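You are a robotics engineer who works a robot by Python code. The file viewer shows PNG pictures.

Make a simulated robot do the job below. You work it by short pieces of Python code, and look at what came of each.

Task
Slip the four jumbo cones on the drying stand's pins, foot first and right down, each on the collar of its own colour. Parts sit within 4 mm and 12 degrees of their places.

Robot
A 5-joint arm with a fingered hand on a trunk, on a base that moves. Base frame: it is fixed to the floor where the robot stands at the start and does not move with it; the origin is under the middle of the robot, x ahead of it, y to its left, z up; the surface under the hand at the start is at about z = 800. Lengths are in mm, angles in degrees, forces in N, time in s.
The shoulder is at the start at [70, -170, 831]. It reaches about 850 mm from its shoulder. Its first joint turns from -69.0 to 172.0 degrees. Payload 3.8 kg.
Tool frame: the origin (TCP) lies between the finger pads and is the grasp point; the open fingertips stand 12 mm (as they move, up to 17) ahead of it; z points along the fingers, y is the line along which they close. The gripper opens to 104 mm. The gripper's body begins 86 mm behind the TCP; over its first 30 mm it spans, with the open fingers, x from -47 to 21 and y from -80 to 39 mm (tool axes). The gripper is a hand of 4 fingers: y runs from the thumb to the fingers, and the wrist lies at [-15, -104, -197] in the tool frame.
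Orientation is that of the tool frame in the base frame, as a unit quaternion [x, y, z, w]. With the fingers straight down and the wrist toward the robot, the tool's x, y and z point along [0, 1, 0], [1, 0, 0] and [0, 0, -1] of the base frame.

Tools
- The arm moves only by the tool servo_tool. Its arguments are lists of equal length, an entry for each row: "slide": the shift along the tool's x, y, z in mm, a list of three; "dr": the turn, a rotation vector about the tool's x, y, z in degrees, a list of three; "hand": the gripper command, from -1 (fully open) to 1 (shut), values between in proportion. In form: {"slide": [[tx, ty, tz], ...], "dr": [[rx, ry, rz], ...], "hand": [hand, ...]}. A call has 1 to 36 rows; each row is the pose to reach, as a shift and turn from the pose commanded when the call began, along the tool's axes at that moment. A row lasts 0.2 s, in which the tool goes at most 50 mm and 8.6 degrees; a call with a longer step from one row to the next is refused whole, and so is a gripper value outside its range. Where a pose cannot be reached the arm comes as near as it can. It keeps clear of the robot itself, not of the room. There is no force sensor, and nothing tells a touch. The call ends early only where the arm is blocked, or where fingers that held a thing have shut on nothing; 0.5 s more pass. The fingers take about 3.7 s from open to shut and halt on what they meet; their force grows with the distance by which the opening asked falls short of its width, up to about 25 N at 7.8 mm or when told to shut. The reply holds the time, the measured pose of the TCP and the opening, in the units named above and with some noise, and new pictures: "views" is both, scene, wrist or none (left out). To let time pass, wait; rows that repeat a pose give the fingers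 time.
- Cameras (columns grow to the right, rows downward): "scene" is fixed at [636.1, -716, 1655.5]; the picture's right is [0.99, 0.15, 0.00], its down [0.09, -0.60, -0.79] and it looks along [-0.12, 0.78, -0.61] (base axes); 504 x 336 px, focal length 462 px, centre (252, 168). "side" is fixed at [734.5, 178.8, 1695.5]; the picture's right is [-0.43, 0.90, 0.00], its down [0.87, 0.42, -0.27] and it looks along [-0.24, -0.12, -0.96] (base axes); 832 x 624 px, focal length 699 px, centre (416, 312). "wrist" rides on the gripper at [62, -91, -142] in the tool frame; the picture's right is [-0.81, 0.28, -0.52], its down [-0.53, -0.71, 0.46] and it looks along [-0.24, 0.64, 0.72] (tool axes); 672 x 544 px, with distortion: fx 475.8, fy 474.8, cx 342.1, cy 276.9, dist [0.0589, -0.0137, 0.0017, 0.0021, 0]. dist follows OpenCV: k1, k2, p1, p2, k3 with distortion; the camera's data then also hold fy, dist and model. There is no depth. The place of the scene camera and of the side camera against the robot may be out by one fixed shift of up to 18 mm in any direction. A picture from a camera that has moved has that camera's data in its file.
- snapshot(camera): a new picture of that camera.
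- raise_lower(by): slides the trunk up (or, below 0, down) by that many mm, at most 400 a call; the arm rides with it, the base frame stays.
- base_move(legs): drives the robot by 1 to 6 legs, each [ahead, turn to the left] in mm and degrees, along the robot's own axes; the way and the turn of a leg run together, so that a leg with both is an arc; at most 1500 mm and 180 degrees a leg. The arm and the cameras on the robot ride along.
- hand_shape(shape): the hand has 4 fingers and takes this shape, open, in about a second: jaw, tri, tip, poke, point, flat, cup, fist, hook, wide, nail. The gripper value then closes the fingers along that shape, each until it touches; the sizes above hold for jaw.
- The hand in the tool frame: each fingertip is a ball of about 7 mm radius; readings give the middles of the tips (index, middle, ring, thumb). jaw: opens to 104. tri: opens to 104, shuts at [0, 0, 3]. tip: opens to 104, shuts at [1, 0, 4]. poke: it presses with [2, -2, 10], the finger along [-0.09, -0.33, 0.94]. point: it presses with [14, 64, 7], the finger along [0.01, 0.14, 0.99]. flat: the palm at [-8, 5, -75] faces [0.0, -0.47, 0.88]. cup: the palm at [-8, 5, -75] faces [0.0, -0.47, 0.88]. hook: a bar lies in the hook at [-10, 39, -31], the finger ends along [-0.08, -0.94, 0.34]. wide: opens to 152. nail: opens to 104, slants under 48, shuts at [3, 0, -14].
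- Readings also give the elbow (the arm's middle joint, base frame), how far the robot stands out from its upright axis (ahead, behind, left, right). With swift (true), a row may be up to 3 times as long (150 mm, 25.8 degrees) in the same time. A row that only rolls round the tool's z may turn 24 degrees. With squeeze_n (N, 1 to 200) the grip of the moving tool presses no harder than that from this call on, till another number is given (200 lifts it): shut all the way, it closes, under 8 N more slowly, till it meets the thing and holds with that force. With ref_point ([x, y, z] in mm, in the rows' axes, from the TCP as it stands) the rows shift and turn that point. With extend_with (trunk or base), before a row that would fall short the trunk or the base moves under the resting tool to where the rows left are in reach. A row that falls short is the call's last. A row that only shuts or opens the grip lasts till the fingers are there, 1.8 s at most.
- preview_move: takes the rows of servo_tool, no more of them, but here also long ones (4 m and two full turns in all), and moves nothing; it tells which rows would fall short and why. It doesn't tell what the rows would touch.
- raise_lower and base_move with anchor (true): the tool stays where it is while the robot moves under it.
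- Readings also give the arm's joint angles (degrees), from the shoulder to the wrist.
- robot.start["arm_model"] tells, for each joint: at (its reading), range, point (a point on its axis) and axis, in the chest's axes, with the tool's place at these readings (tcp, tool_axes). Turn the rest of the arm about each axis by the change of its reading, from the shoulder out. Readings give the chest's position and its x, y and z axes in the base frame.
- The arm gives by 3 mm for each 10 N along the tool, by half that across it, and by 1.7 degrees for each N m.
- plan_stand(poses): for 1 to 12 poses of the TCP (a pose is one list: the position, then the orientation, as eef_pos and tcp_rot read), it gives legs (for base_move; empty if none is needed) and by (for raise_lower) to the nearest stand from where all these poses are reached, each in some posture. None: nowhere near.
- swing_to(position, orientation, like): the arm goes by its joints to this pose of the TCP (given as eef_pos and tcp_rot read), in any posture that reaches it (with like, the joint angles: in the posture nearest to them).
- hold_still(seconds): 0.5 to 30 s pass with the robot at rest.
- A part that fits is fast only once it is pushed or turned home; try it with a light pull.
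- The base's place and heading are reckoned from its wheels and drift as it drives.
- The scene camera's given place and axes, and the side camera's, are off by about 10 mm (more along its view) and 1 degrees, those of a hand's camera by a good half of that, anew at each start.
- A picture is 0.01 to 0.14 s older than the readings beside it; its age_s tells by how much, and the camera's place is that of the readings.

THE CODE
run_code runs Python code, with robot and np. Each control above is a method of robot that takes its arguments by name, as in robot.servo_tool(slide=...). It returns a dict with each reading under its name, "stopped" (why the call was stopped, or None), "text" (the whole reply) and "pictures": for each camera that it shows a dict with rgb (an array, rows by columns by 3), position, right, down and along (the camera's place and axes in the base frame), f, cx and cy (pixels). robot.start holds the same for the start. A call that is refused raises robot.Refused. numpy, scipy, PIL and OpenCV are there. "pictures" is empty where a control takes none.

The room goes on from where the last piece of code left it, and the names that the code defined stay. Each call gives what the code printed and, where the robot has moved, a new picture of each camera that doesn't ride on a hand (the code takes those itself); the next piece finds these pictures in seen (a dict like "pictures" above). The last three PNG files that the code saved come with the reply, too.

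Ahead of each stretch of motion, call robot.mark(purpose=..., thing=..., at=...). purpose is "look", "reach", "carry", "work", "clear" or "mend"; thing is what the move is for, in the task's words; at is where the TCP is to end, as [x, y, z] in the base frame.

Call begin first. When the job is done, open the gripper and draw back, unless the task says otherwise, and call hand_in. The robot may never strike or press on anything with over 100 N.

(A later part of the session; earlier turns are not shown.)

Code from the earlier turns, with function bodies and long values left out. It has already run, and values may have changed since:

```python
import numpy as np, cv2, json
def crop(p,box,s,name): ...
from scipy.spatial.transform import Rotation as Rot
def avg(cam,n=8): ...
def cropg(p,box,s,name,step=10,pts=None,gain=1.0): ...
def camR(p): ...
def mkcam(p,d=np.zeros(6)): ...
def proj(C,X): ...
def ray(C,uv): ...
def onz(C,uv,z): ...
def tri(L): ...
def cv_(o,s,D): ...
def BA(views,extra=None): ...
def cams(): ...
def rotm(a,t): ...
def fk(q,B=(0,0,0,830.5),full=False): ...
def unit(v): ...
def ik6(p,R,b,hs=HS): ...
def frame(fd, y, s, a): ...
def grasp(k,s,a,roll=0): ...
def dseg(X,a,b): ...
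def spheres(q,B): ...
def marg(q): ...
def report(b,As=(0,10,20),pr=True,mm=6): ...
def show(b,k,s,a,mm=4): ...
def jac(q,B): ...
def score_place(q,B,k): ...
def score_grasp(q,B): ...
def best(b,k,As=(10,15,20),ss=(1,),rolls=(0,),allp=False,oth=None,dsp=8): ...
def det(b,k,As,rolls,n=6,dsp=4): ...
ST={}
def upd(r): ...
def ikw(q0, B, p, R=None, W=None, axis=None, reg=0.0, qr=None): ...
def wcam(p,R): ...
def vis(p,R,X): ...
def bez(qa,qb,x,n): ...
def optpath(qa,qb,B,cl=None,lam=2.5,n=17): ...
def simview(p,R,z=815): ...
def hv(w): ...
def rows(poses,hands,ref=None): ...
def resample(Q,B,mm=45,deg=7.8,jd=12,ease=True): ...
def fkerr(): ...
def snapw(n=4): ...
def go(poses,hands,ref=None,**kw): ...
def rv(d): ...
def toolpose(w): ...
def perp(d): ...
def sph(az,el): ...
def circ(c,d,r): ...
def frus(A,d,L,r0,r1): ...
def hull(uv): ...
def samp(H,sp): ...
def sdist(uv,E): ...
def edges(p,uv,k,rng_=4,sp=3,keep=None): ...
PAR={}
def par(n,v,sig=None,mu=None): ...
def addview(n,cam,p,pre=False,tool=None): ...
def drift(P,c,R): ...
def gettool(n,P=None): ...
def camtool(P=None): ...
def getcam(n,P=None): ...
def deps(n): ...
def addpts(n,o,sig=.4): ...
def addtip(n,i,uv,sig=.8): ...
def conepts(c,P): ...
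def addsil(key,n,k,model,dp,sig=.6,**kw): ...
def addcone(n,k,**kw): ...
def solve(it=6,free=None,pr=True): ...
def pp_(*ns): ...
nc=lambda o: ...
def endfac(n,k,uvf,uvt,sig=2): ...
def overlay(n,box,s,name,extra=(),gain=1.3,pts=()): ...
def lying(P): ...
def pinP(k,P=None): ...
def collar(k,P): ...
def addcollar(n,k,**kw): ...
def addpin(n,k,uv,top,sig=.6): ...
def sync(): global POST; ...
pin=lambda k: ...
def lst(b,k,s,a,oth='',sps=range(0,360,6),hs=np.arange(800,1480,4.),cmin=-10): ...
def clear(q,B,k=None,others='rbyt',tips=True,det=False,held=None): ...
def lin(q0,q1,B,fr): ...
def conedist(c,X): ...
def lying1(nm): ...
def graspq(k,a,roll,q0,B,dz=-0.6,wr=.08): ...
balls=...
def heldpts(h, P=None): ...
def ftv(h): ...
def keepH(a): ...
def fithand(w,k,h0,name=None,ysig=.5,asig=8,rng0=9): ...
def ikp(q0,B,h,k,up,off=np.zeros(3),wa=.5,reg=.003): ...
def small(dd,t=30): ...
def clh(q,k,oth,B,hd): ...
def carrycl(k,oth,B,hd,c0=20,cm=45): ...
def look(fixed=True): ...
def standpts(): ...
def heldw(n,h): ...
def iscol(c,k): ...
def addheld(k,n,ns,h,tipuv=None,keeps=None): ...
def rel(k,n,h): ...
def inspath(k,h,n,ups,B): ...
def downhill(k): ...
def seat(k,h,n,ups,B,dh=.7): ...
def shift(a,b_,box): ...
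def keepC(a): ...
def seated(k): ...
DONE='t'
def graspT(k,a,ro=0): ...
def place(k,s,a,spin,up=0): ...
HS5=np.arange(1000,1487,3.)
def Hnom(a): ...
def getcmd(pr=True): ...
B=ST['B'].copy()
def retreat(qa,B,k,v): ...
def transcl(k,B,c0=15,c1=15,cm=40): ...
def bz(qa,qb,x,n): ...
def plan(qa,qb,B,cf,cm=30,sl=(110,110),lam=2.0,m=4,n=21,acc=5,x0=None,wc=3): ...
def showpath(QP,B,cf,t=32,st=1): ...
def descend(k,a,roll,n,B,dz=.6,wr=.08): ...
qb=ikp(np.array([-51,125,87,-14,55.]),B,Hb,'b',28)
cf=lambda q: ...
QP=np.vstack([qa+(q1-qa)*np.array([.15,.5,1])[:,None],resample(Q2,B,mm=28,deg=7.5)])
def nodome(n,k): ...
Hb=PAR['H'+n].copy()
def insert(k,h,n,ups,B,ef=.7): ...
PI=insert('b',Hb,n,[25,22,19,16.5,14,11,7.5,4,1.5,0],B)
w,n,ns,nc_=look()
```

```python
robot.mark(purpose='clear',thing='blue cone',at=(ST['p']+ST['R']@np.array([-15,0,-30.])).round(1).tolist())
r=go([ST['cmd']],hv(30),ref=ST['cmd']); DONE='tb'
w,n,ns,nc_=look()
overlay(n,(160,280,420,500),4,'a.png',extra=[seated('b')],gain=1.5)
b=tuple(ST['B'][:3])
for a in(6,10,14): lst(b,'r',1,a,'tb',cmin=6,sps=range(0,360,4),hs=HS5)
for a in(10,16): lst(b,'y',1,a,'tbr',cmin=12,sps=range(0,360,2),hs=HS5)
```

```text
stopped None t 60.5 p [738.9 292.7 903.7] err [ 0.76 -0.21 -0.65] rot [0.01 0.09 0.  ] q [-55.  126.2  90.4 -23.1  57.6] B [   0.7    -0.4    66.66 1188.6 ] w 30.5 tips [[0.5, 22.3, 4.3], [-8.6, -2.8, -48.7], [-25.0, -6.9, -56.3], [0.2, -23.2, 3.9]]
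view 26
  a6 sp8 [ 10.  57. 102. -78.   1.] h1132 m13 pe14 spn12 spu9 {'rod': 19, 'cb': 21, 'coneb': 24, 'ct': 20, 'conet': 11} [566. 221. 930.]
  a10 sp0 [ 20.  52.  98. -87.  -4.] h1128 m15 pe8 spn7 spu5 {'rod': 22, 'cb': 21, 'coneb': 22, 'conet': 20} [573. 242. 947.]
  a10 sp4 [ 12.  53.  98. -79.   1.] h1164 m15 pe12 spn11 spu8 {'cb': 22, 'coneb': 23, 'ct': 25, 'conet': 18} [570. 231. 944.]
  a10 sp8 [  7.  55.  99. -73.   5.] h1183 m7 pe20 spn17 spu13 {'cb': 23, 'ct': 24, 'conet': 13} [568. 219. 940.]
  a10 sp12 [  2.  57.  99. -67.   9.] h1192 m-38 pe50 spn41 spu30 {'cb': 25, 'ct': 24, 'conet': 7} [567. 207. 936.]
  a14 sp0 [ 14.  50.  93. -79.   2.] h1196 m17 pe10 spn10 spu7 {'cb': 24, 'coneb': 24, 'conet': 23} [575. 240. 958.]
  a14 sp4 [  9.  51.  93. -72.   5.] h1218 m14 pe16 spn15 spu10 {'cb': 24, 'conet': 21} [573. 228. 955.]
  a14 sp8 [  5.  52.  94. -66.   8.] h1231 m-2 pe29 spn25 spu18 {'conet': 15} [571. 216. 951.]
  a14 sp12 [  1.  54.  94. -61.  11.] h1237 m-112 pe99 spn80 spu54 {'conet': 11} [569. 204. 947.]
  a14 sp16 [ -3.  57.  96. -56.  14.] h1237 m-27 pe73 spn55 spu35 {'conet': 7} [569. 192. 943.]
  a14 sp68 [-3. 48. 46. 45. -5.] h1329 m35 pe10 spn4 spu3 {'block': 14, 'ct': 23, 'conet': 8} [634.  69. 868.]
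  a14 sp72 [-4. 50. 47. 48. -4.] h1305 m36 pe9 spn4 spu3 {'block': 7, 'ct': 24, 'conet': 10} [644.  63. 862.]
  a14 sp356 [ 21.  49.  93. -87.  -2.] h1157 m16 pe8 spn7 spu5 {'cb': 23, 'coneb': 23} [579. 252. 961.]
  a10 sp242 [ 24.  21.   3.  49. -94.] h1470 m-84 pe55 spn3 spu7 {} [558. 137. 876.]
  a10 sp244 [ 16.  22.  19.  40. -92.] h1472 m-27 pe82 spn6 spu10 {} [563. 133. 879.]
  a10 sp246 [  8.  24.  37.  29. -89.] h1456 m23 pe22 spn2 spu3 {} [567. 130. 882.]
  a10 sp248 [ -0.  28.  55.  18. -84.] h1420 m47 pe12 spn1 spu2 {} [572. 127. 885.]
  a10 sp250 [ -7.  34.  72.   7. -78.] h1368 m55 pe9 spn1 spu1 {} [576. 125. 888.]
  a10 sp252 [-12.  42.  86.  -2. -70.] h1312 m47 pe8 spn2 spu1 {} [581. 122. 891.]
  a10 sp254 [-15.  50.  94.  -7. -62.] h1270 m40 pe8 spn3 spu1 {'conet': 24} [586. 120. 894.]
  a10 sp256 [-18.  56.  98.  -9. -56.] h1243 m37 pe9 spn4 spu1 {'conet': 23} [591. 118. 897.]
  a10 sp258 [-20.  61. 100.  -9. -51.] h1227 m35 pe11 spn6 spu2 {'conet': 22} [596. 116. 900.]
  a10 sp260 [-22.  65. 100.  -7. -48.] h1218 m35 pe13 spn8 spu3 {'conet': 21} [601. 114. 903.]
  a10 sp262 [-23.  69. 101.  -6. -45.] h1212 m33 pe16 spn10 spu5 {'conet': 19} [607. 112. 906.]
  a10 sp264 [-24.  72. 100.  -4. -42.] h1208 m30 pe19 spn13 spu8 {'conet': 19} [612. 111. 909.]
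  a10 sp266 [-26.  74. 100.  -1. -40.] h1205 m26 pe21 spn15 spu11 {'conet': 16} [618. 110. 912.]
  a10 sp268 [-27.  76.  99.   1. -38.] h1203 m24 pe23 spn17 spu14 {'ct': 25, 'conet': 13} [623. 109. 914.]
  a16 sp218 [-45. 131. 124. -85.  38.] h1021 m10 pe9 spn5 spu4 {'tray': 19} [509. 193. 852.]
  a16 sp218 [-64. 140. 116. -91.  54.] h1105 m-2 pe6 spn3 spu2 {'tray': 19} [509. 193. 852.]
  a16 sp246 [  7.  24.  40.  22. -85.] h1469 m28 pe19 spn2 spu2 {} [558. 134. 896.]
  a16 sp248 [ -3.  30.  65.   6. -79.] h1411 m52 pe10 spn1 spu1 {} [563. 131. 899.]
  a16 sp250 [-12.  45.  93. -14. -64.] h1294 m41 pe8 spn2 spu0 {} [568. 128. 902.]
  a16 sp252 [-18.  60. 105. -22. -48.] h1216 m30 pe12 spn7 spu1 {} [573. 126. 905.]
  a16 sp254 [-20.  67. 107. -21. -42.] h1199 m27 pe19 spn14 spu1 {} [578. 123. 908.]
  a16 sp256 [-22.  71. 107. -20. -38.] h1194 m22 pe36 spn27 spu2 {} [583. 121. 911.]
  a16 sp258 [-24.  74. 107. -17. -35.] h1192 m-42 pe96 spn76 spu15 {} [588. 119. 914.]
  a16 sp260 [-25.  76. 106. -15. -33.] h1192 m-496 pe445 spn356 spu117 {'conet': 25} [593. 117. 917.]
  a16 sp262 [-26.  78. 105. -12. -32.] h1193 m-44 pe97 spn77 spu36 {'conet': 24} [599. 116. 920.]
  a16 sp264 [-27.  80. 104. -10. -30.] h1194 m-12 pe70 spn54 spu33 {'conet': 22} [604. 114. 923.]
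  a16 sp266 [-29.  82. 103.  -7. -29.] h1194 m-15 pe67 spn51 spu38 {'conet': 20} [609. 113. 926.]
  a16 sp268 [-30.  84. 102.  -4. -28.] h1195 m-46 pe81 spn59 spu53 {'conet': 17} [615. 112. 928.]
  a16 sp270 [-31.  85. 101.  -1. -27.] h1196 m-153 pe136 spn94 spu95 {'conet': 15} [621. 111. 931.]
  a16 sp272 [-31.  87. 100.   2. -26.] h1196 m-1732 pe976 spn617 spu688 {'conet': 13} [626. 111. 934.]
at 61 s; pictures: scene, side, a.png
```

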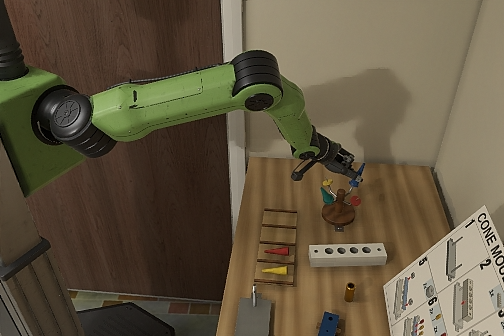

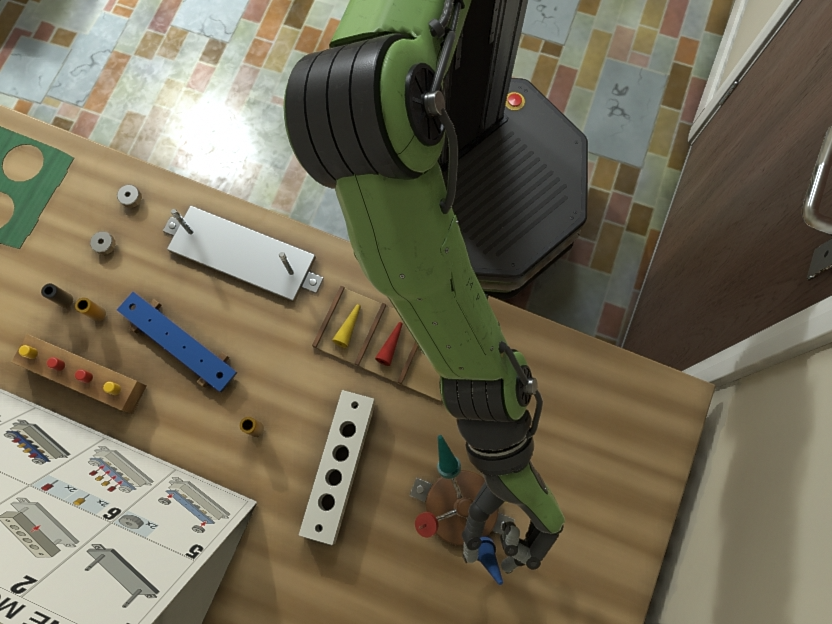

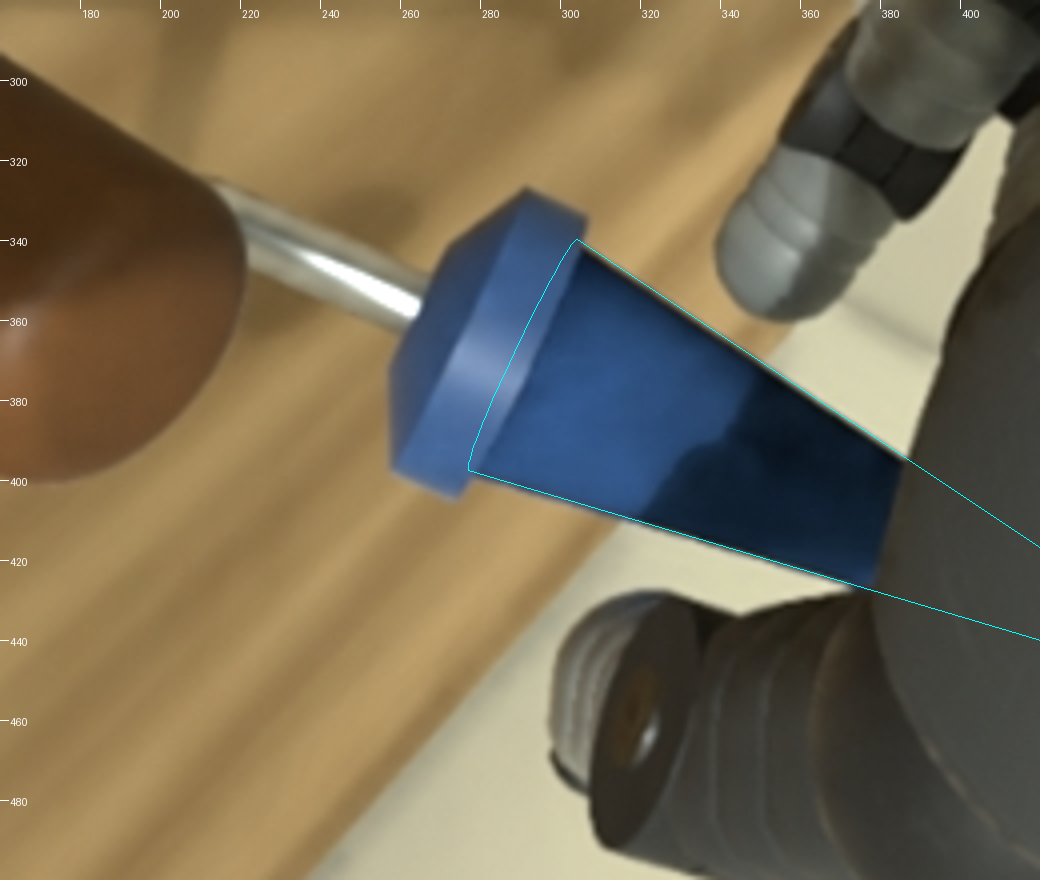

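```python
B=ST['B'].copy(); Br=np.r_[B[:3],1372]
qg,pg,Rg=graspq('r',13,4,np.array([-6,31,85,-101,158.]),Br,dz=.6)
qb=ikw(qg,Br,pg+[-6,0,22],Rg,np.eye(3)*.1); print(qb,np.degrees(Rot.from_matrix(fk(qb,Br)[1]@Rg.T).as_rotvec()))
for h_ in(1150,1170):
  for a in(10,13,16):
    q=np.array([20,50,93,-86,-2.]); B2=np.r_[B[:3],h_]
    for up in(0,28,60):
        q=ikp(q,B2,Hnom(a),'r',up); print('   ',h_,a,up,q.round(0),np.round(ikp.err,2),small(clear(q,B2,'r',others='tb',det=True),35))
qa=ikw(ST['q'],B,*ST['cmd'],np.eye(3)); Q1=retreat(qa,B,'b',[-10,0,-26]); cf=lambda q:clear(q,B,None,others=DONE,det=True)
showpath(Q1[[1,3,6,8]],B,cf)
print([round(clear(Q1[-1],B+[0,0,0,dz],None,others=DONE)) for dz in range(0,100,10)])
cf=lambda q:clear(q,Br,None,others=DONE,det=True)
Q2=plan(Q1[-1],qb,Br,cf,cm=50,sl=(200,250)); QP=resample(Q2,Br,mm=36,deg=7.8)
for q in QP: print(q.round(0),fk(q,Br)[0].round(0),small(cf(q),60))
```

```text
grasp q [  -6.76   30.93   85.95 -101.56  158.43] p [562.42  77.81 817.83] foot in tool [18.61  0.04  8.52] ft [ 0.97 -0.    0.22] a 13.0 y up -4.0 clear 7.850456879476042
[  -8.1    31.86   91.49 -106.26  158.94] [-0.76 -0.82  0.16]
    1150 10 0 [ 16.  52.  98. -83.  -1.] [0. 0.] {'rod': 31, 'cb': 22, 'coneb': 23, 'ct': 26, 'conet': 20}
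    1150 10 28 [ 22.  52.  95. -88.  -5.] [0. 0.] {}
    1150 10 60 [ 27.  53.  92. -92.  -9.] [0. 0.] {}
    1150 13 0 [ 21.  50.  94. -87.  -3.] [0. 0.] {'cb': 23, 'coneb': 23, 'ct': 30, 'conet': 25}
    1150 13 28 [ 26.  51.  91. -91.  -6.] [0. 0.] {}
    1150 13 60 [ 31.  52.  88. -94. -10.] [0. 0.] {}
    1150 16 0 [ 25.  48.  90. -91.  -4.] [0. 0.] {'cb': 25, 'coneb': 24, 'ct': 32, 'conet': 30}
    1150 16 28 [ 30.  49.  88. -94.  -6.] [0. 0.] {}
    1150 16 60 [ 34.  51.  85. -96. -10.] [0. 0.] {}
    1170 10 0 [ 11.  53.  98. -78.   2.] [0. 0.] {'cb': 23, 'coneb': 24, 'ct': 25, 'conet': 18}
    1170 10 28 [ 18.  52.  95. -84.  -3.] [0. 0.] {}
    1170 10 60 [ 24.  53.  91. -89.  -7.] [0. 0.] {}
    1170 13 0 [ 17.  50.  94. -84.  -1.] [0. 0.] {'cb': 23, 'coneb': 23, 'ct': 30, 'conet': 24}
    1170 13 28 [ 23.  50.  91. -88.  -4.] [0. 0.] {}
    1170 13 60 [ 28.  51.  88. -92.  -8.] [0. 0.] {}
    1170 16 0 [ 22.  48.  90. -88.  -2.] [0. 0.] {'cb': 25, 'coneb': 24, 'ct': 32, 'conet': 29}
    1170 16 28 [ 27.  49.  88. -92.  -5.] [0. 0.] {}
    1170 16 60 [ 32.  50.  85. -94.  -8.] [0. 0.] {}
[-54. 126.  91. -24.  57.] [736. 293. 907.] {'cb': 5, 'coneb': 4, 'cy': 22}
[-53. 125.  93. -25.  56.] [732. 295. 912.] {'cb': 9, 'coneb': 6, 'cy': 26}
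[-51. 124.  95. -26.  54.] [725. 296. 921.] {'cb': 16, 'coneb': 11}
[-49. 123.  96. -27.  53.] [721. 297. 926.] {'cb': 21, 'coneb': 15}
4 every row is in reach
[15, 19, 22, 25, 29, 36, 43, 51, 60, 69]
[-49. 122.  98. -28.  55.] [ 718.  291. 1106.] {}
[-47. 118. 100. -30.  59.] [ 712.  278. 1098.] {}
[-46. 115. 102. -33.  63.] [ 706.  266. 1091.] {}
[-45. 111. 103. -35.  68.] [ 700.  255. 1083.] {}
[-43. 108. 105. -38.  71.] [ 695.  244. 1076.] {}
[-42. 104. 106. -40.  75.] [ 689.  233. 1068.] {}
[-41. 101. 108. -43.  79.] [ 684.  223. 1060.] {}
[-40.  97. 109. -46.  83.] [ 679.  214. 1052.] {}
[-39.  93. 110. -49.  86.] [ 674.  205. 1044.] {}
[-37.  89. 111. -51.  90.] [ 669.  196. 1036.] {}
[-36.  86. 112. -54.  94.] [ 663.  188. 1027.] {}
[-35.  82. 112. -57.  97.] [ 658.  180. 1019.] {}
[-34.  78. 113. -61. 101.] [ 653.  172. 1010.] {'conet': 58}
[-32.  74. 113. -64. 104.] [ 648.  165. 1001.] {'conet': 54}
[-31.  71. 113. -67. 108.] [643. 157. 992.] {'conet': 51}
[-30.  67. 113. -70. 112.] [638. 150. 982.] {'conet': 50}
[-28.  64. 113. -73. 115.] [633. 143. 972.] {'conet': 50}
[-27.  60. 113. -77. 119.] [627. 136. 962.] {'conet': 51}
[-25.  57. 112. -80. 123.] [621. 130. 951.] {'conet': 56}
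[-24.  53. 111. -83. 127.] [615. 123. 940.] {}
[-22.  50. 110. -87. 131.] [609. 117. 928.] {}
[-20.  47. 108. -90. 135.] [602. 110. 916.] {}
[-18.  44. 106. -93. 139.] [595. 104. 903.] {}
[-16.  41. 104. -97. 143.] [588.  98. 890.] {'block': 54, 'lyr': 53}
[ -14.   38.  101. -100.  147.] [580.  92. 876.] {'tray': 51, 'block': 52, 'lyr': 38}
[ -12.   36.   98. -103.  152.] [571.  87. 862.] {'table': 48, 'tray': 36, 'block': 55, 'lyr': 25, 'lyy': 47}
[  -9.   33.   94. -105.  157.] [562.  81. 847.] {'table': 34, 'tray': 22, 'lyr': 15, 'lyy': 35}
[  -8.   32.   91. -106.  159.] [556.  78. 840.] {'table': 26, 'tray': 14, 'lyr': 11, 'lyy': 29}
at 61 s; pictures: scene, side
```

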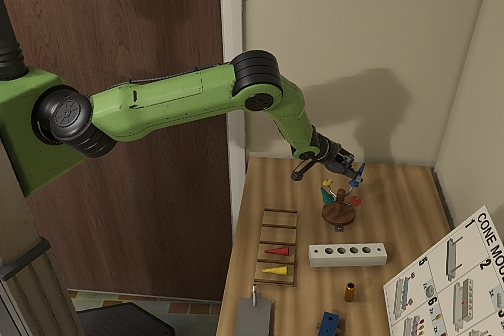

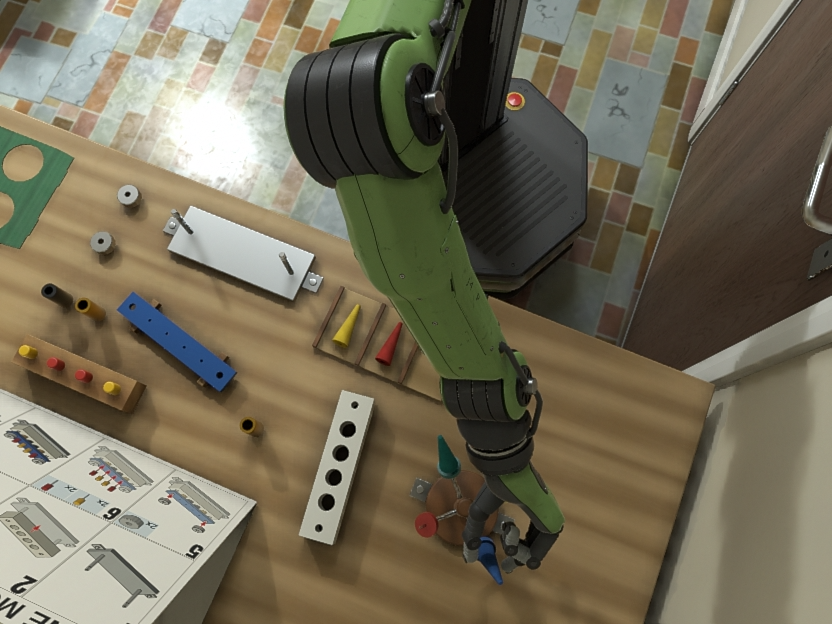

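```python
robot.mark(purpose='clear',thing='blue cone',at=fk(Q1[-1],B)[0].round(1).tolist())
r=go([fk(q,B) for q in Q1[[1,3,6,8]]],hv(30),ref=ST['cmd'])
robot.mark(purpose='reach',thing='red cone',at=pg.round(1).tolist())
r=robot.raise_lower(by=float(round(1372-ST['B'][3]))); upd(r); print(r['stopped'],ST['p'],ST['B']); getcmd(); B=ST['B'].copy()
PS=[fk(q,B) for q in QP]; hs=[hv(30)]*8+[hv(23)]*(len(QP)-8)
pv=robot.preview_move(**rows(PS,hs,ST['cmd']))['text']; print(pv)
if pv.startswith('every row'):
    r=go(PS,hs,ref=ST['cmd'])
    w,n,ns,nc_=look()
    for rg in(5,2): print(addcone(n,'r',sp=6,rng_=rg,keep=lambda a:a[0]<296 or (a[0]<360 and a[1]<408)),addcone(n,'y',sp=6,rng_=rg,keep=lambda a:a[0]<345)); solve(3,pr=False)
    sync(); pp_('Lr','Ly','n'+n,'ztray'); print(gettool(n)[0]-ST['cmd'][0])
    overlay(n,(160,220,460,520),3.2,'a.png',extra=balls(n));
```

```text
stopped None t 61.8 p [720.6 298.  925.1] err [-0.55  0.52 -0.84] rot [ 0.09  0.19 -0.12] q [-49.3 123.1  96.5 -27.   53. ] B [   0.7    -0.2    66.67 1188.6 ] w 30.7 tips [[0.5, 22.3, 4.3], [-8.7, -4.5, -46.8], [-25.0, -6.9, -56.3], [0.2, -23.2, 3.9]]
None [ 720.8  296.5 1106. ] [  -0.     -1.3    66.66 1371.4 ]
cmd [ 721.14  297.43 1108.65] vs tracked [ -0.01  -0.05 182.71] [ 0.05 -0.05  0.05] meas-cmd [-0.34 -0.93 -2.65] [-0.05  0.23 -0.23] off manifold [-0.13  0.05 -0.08]
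would fall short: row 25 (row 25: the arm can't take that pose from this posture; short by 18.0 mm and 351.0 degrees; another posture of the arm reaches the last pose; with extend_with the robot looks for a place from which the rows are in reach)
fingertips at the last pose, as now bent (base frame): [[558.0, 55.0, 834.0], [531.0, 77.0, 880.0], [512.0, 79.0, 883.0], [555.0, 100.0, 838.0]]
at 64 s; pictures: scene, side
```

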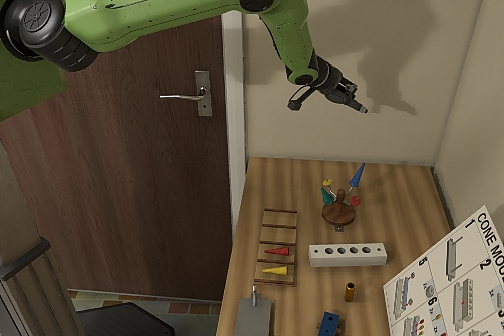

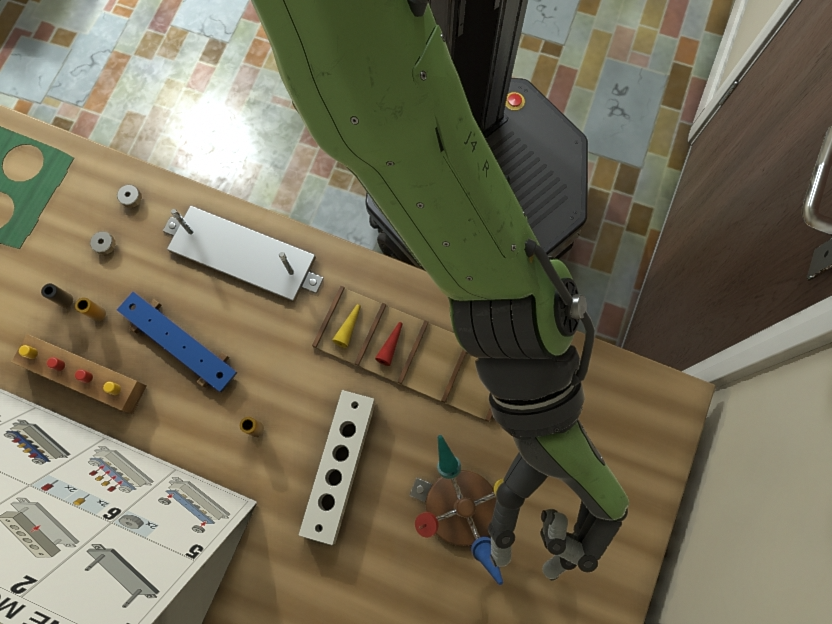

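```python
def rows(poses,hands,ref=None):
    p0,R0_=ref if ref is not None else (ST['p'],ST['R'])
    if np.isscalar(hands): hands=[hands]*len(poses)
    dr=[];last=np.zeros(3)
    for p,R in poses:
        v=np.degrees(Rot.from_matrix(R0_.T@R).as_rotvec())
        if np.linalg.norm(v)>90:
            v2=v-360*unit(v)
            if np.linalg.norm(v2-last)<np.linalg.norm(v-last): v=v2
        dr.append(v.round(3).tolist()); last=v
    return dict(slide=[(R0_.T@(p-p0)).round(2).tolist() for p,R in poses],dr=dr,hand=[float(h) for h in hands])
pv=robot.preview_move(**rows(PS,hs,ST['cmd']))['text']; print(pv)
if pv.startswith('every row'):
    r=go(PS,hs,ref=ST['cmd'])
    w,n,ns,nc_=look()
    for rg in(5,2): print(addcone(n,'r',sp=6,rng_=rg,keep=lambda a:a[0]<296 or (a[0]<360 and a[1]<408)),addcone(n,'y',sp=6,rng_=rg,keep=lambda a:a[0]<345)); solve(3,pr=False)
    sync(); pp_('Lr','Ly','n'+n,'ztray'); print(gettool(n)[0]-ST['cmd'][0])
    overlay(n,(160,220,460,520),3.2,'a.png',extra=balls(n));
```

```text
every row is in reach
fingertips at the last pose, as now bent (base frame): [[558.0, 55.0, 834.0], [531.0, 77.0, 880.0], [512.0, 79.0, 883.0], [555.0, 100.0, 838.0]]
stopped None t 70.5 p [554.7  77.1 840.4] err [-1.02  0.19  1.17] rot [ 0.09 -0.07 -0.08] q [  -8.3   31.8   91.8 -106.4  159.2] B [  -0.5     0.2    66.67 1371.5 ] w 22.3 tips [[-0.9, 18.2, 3.6], [-9.4, -3.9, -47.0], [-25.0, -6.9, -56.3], [-0.5, -19.2, 2.7]]
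view 27
29 10
30 10
Lr [ 582.76   79.26  816.43 -177.     -7.27] +- [0.25 0.25 0.35 0.19 0.32]
Ly [ 585.77   18.05  816.56 -177.04   -6.86] +- [0.29 0.29 0.35 0.18 0.38]
nw27 [ 0.28 -0.04 -0.69  0.02  0.02  0.02] +- [0.34 0.37 0.39 0.1  0.1  0.09]
ztray [805.6] +- [0.34]
[-0.77  0.52  0.26]
at 70 s; pictures: scene, side, a.png
```

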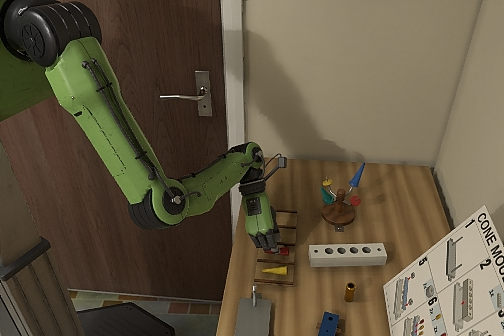

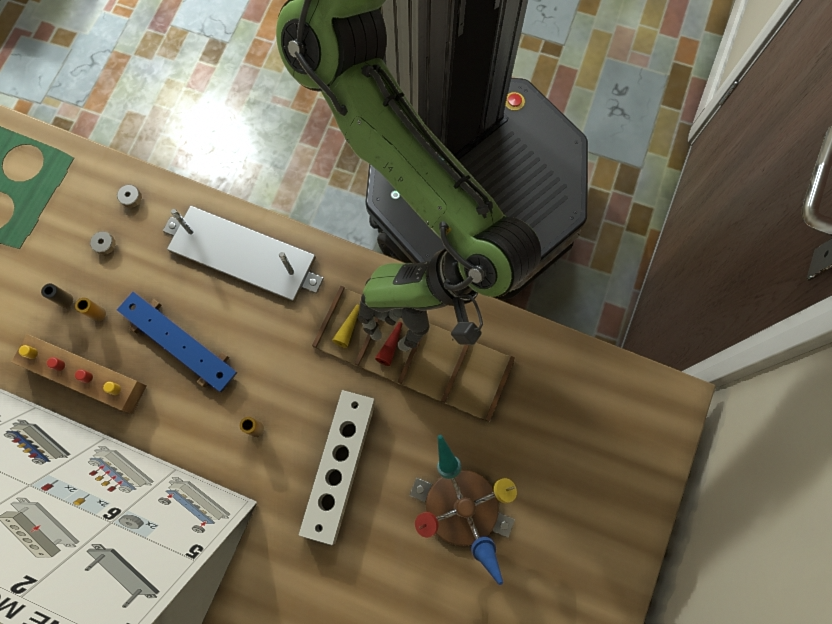

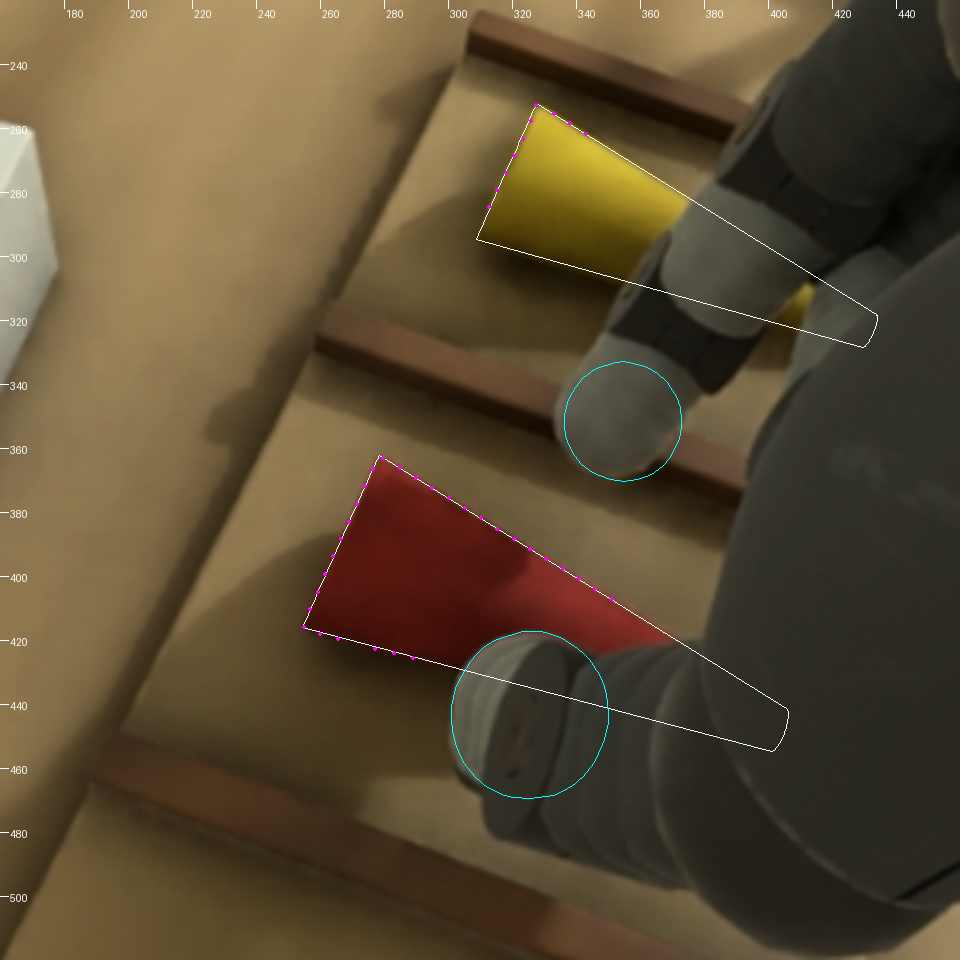

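```python
qg,pg,Rg,cd=descend('r',13,3.5,n,B,dz=.5)
if abs(cd[0][2]+cd[1][2])<=10:
    r=go([ST['cmd']],1,ref=ST['cmd'],squeeze_n=6)
    w,n,_,_=look(False); Hr=fithand(w,'r',Hnom(13),'b.png')
```

```text
grasp q [  -6.34   30.93   85.65 -101.89  157.82] p [562.4   77.96 817.89] foot in tool [18.65  0.02  8.39] ft [ 0.98 -0.    0.22] a 12.8 y up -3.8 clear 8.074419912200824
stopped None t 71.8 p [561.9  78.  820. ] err [-0.88  0.3   2.24] rot [-0.14 -0.29 -0.12] q [  -6.5   31.    86.  -102.2  158. ] B [  -1.6    -0.5    66.66 1371.6 ] w 22.3 tips [[1.2, 18.0, 4.2], [-9.4, -3.9, -47.0], [-25.0, -6.9, -56.3], [-0.5, -19.2, 2.7]]
view 28
at [-0.6  -0.37  2.  ] [(np.float64(18.3), np.float64(9.9), 4), (np.float64(20.2), np.float64(11.1), 14)]
at 72 s; pictures: scene, side, a.png
```

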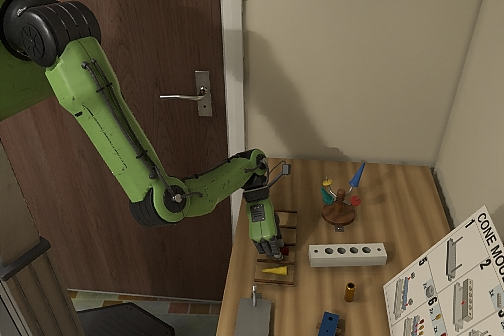

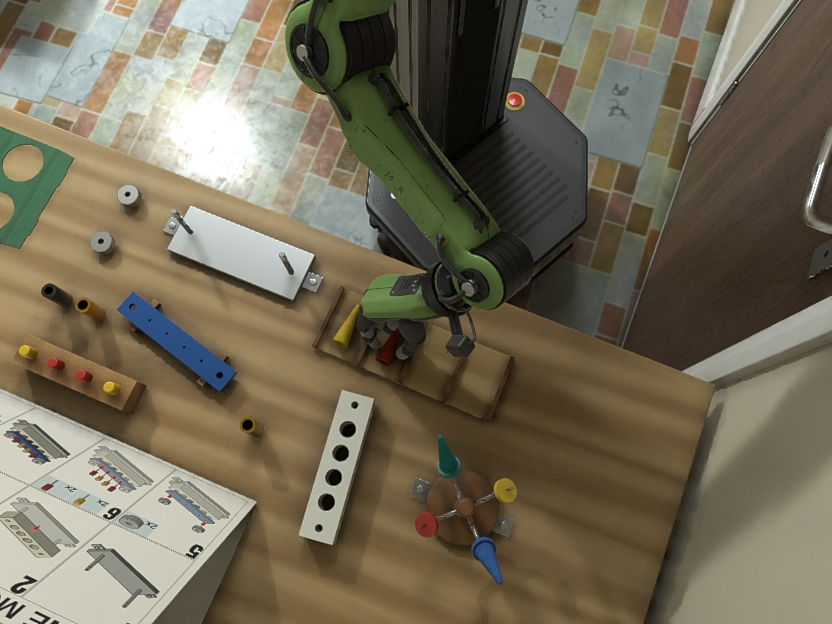

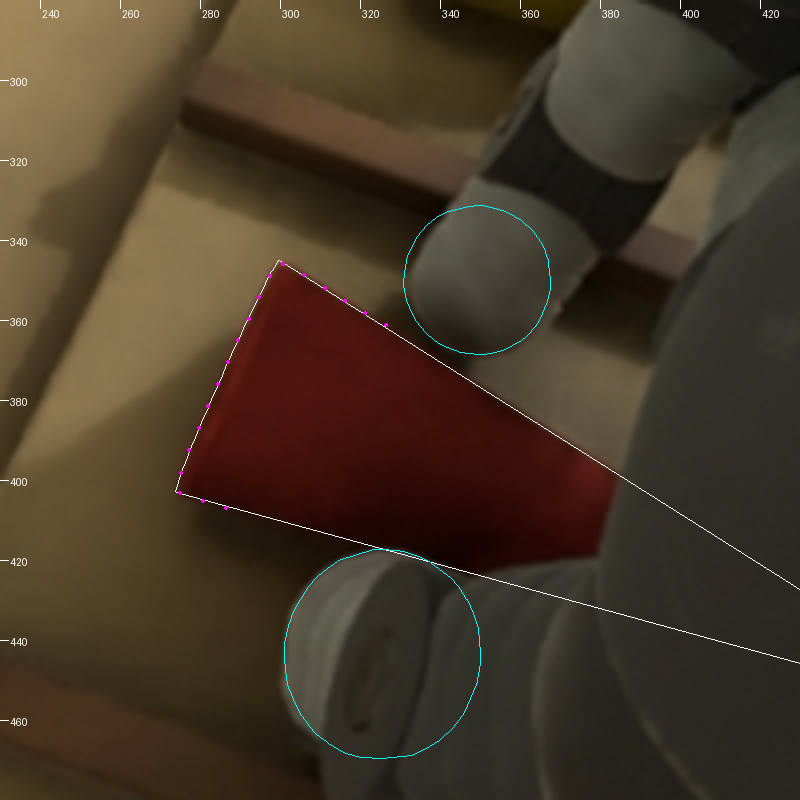

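```python
p,R=ST['cmd']; tgt=(p+[0,0,-1.6],R)
r=go([tgt,tgt],[hv(23),1],ref=ST['cmd'],squeeze_n=6)
w,n,_,_=look(False); Hr=fithand(w,'r',Hnom(13),'b.png')
```

```text
stopped None t 73.2 p [561.5  76.6 819.4] err [-1.28 -1.1   3.24] rot [-0.26 -0.18 -0.14] q [  -6.6   31.    85.9 -102.1  158. ] B [  -1.4    -0.7    66.67 1371.5 ] w 12.0 tips [[0.7, 11.8, 4.2], [-9.7, -2.7, -50.9], [-24.7, -6.8, -59.0], [0.4, -14.6, 2.6]]
view 29
held [19.19 -1.27  8.08 11.79 -0.49] sd [0.21 0.28 0.5  0.75 0.46] n 50 rms 0.31 pinch at 19.2 axis-mid [-0.15  0.3   0.75]
at 73 s; pictures: scene, side, b.png
```

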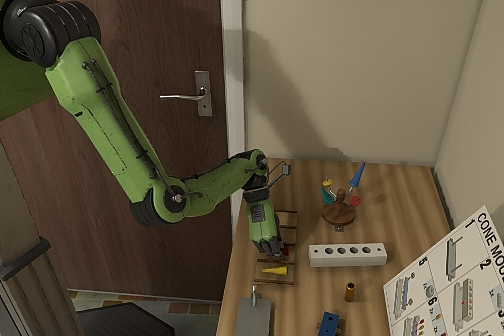

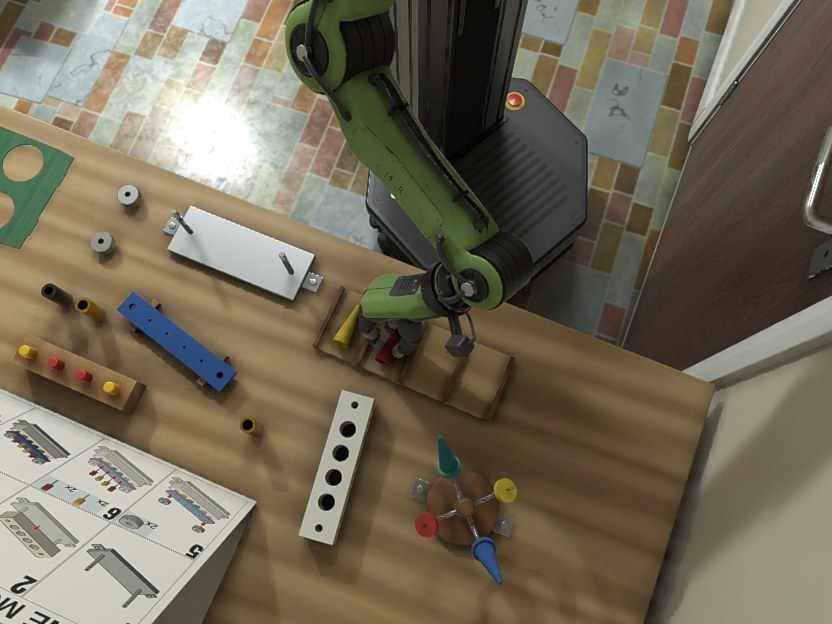

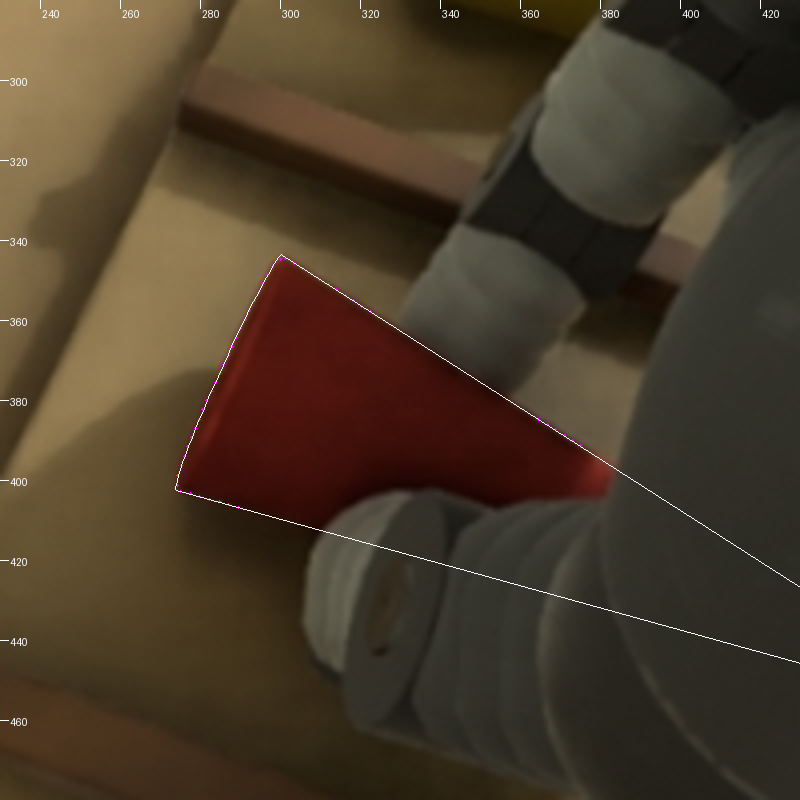

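```python
hd=(Hr[:3],-ftv(Hr)); B=ST['B'].copy(); qa=ikw(ST['q'],B,*ST['cmd'],np.eye(3))
q1=ikw(qa,B,ST['cmd'][0]+[0,0,20],Rg,np.eye(3)*.1)
B2=np.r_[.3,-.4,B[2],1160]
qb=ikp(np.array([24,51,92,-89,-5.]),B2,Hr,'r',30); print(qb,ikp.err,[(dz,small(clh(qb,'r',DONE,B2+[0,0,0,dz],hd),45)) for dz in(0,20,50)])
cf=lambda q:clh(q,'r',DONE,B,hd)
Q2=plan(q1,qb,B,cf,cm=55,sl=(250,160),n=25)
QP=np.vstack([qa+(q1-qa)*np.array([.2,.55,1])[:,None],resample(Q2,B,mm=30,deg=7.5)]); showpath(QP,B,cf,60)
```

```text
[ 22.37  51.43  92.81 -88.05  -4.15] (np.float64(5.575710163511083e-06), np.float64(0.00024562398683476906)) [(0, {'coneb': 44, 'ownpin': 8}), (20, {'ownpin': 27}), (50, {})]
[  -6.   31.   86. -102.  158.] [563.  78. 820.] {'table': 6, 'tray': -6, 'block': 42, 'lyy': 16}
[  -7.   32.   87. -103.  158.] [563.  78. 827.] {'table': 13, 'tray': 1, 'block': 42, 'lyy': 21}
[  -7.   32.   89. -105.  158.] [563.  78. 836.] {'table': 22, 'tray': 10, 'block': 42, 'lyy': 26}
[  -7.   33.   91. -106.  154.] [561.  80. 843.] {'table': 29, 'tray': 17, 'block': 44, 'lyy': 31}
[  -8.   34.   94. -108.  148.] [560.  84. 856.] {'table': 41, 'tray': 29, 'block': 48, 'lyy': 42}
[  -9.   35.   97. -109.  141.] [560.  87. 868.] {'table': 53, 'tray': 41, 'block': 53, 'lyy': 54}
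[  -9.   36.  100. -109.  133.] [562.  91. 881.] {'tray': 53, 'block': 59}
[  -9.   38.  102. -110.  126.] [566.  95. 894.] {}
[  -9.   39.  103. -110.  119.] [571.  99. 907.] {}
[  -8.   41.  104. -110.  112.] [577. 103. 921.] {}
[  -8.   43.  105. -110.  104.] [585. 108. 934.] {}
[  -7.   44.  106. -109.   97.] [594. 112. 948.] {}
[  -5.   46.  106. -109.   89.] [604. 117. 963.] {'conet': 57}
[  -4.   47.  106. -108.   81.] [615. 123. 978.] {'conet': 53}
[  -2.   48.  106. -107.   73.] [626. 129. 994.] {'conet': 54}
[  -0.   50.  106. -106.   64.] [ 639.  135. 1010.] {}
[   2.   50.  105. -104.   56.] [ 653.  142. 1027.] {}
[   5.   51.  103. -102.   47.] [ 668.  150. 1044.] {}
[   8.   52.  102. -100.   37.] [ 683.  159. 1062.] {}
[ 11.  52. 100. -98.  28.] [ 698.  168. 1080.] {}
[ 14.  52.  98. -95.  19.] [ 714.  178. 1098.] {}
[ 18.  52.  96. -92.  10.] [ 731.  187. 1116.] {}
[ 21.  52.  94. -90.   0.] [ 746.  197. 1134.] {}
[ 22.  51.  93. -88.  -4.] [ 754.  202. 1142.] {}
24 every row is in reach
at 73 s; pictures: scene, side
```

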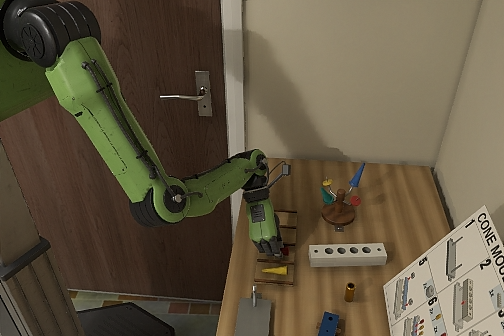

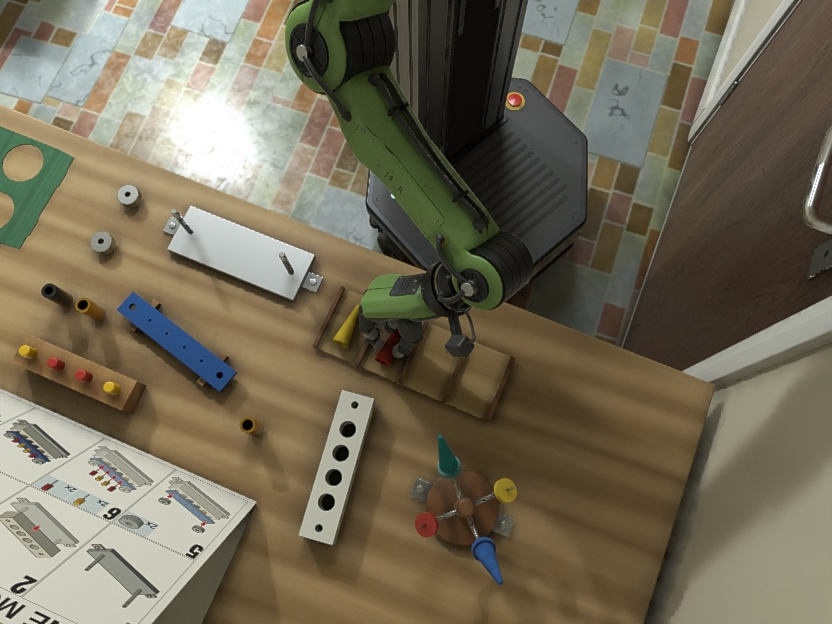

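```python
robot.mark(purpose='carry',thing='red cone',at=fk(ikp(qb,B2,Hr,'r',0),B2)[0].round(1).tolist())
r=go([fk(q,B) for q in QP[:3]],1,ref=ST['cmd'])
w,n,_,_=look(False); h2=fithand(w,'r',Hr,'a.png')
if r['stopped'] is None and np.linalg.norm(h2[:3]-Hr[:3])<1.8:
    r=go([fk(q,B) for q in QP[3:]],1,ref=ST['cmd'])
    w,n,ns,nc_=look(); Hr=fithand(w,'r',h2,'b.png')
    overlay(n,(0,0,672,544),1.6,'c.png',extra=standpts()+[heldw(n,Hr),seated('t'),seated('b')])
```

```text
stopped None t 74.4 p [562.3  77.4 835.9] err [-0.48 -0.3  -0.26] rot [-0.08 -0.09 -0.13] q [  -7.2   32.1   89.6 -105.5  158.2] B [   1.2     1.3    66.67 1370.9 ] w 10.0 tips [[1.2, 12.2, 4.9], [-7.5, -2.5, -55.7], [-25.4, -5.6, -62.0], [0.4, -14.6, 2.6]]
view 30
held [19.68 -1.19  7.99 12.36 -0.27] sd [0.19 0.24 0.43 0.74 0.45] n 54 rms 0.24 pinch at 19.3 axis-mid [-0.02  0.11  0.1 ]
stopped None t 79.1 p [ 754.7  201.6 1141.7] err [ 0.75  0.06 -0.74] rot [0.19 0.02 0.03] q [ 21.9  51.6  93.5 -88.3  -3.6] B [   1.1     1.3    66.66 1370.9 ] w 10.6 tips [[1.5, 13.7, 4.0], [-8.0, -3.0, -56.7], [-25.4, -4.2, -65.6], [0.4, -12.9, 2.5]]
view 31
held [19.33  0.25  9.15 11.86  1.14] sd [0.22 0.28 0.5  0.77 0.47] n 51 rms 0.32 pinch at 19.2 axis-mid [-0.4  -0.53  1.96]
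at 79 s; pictures: scene, side, a.png, b.png, c.png
```

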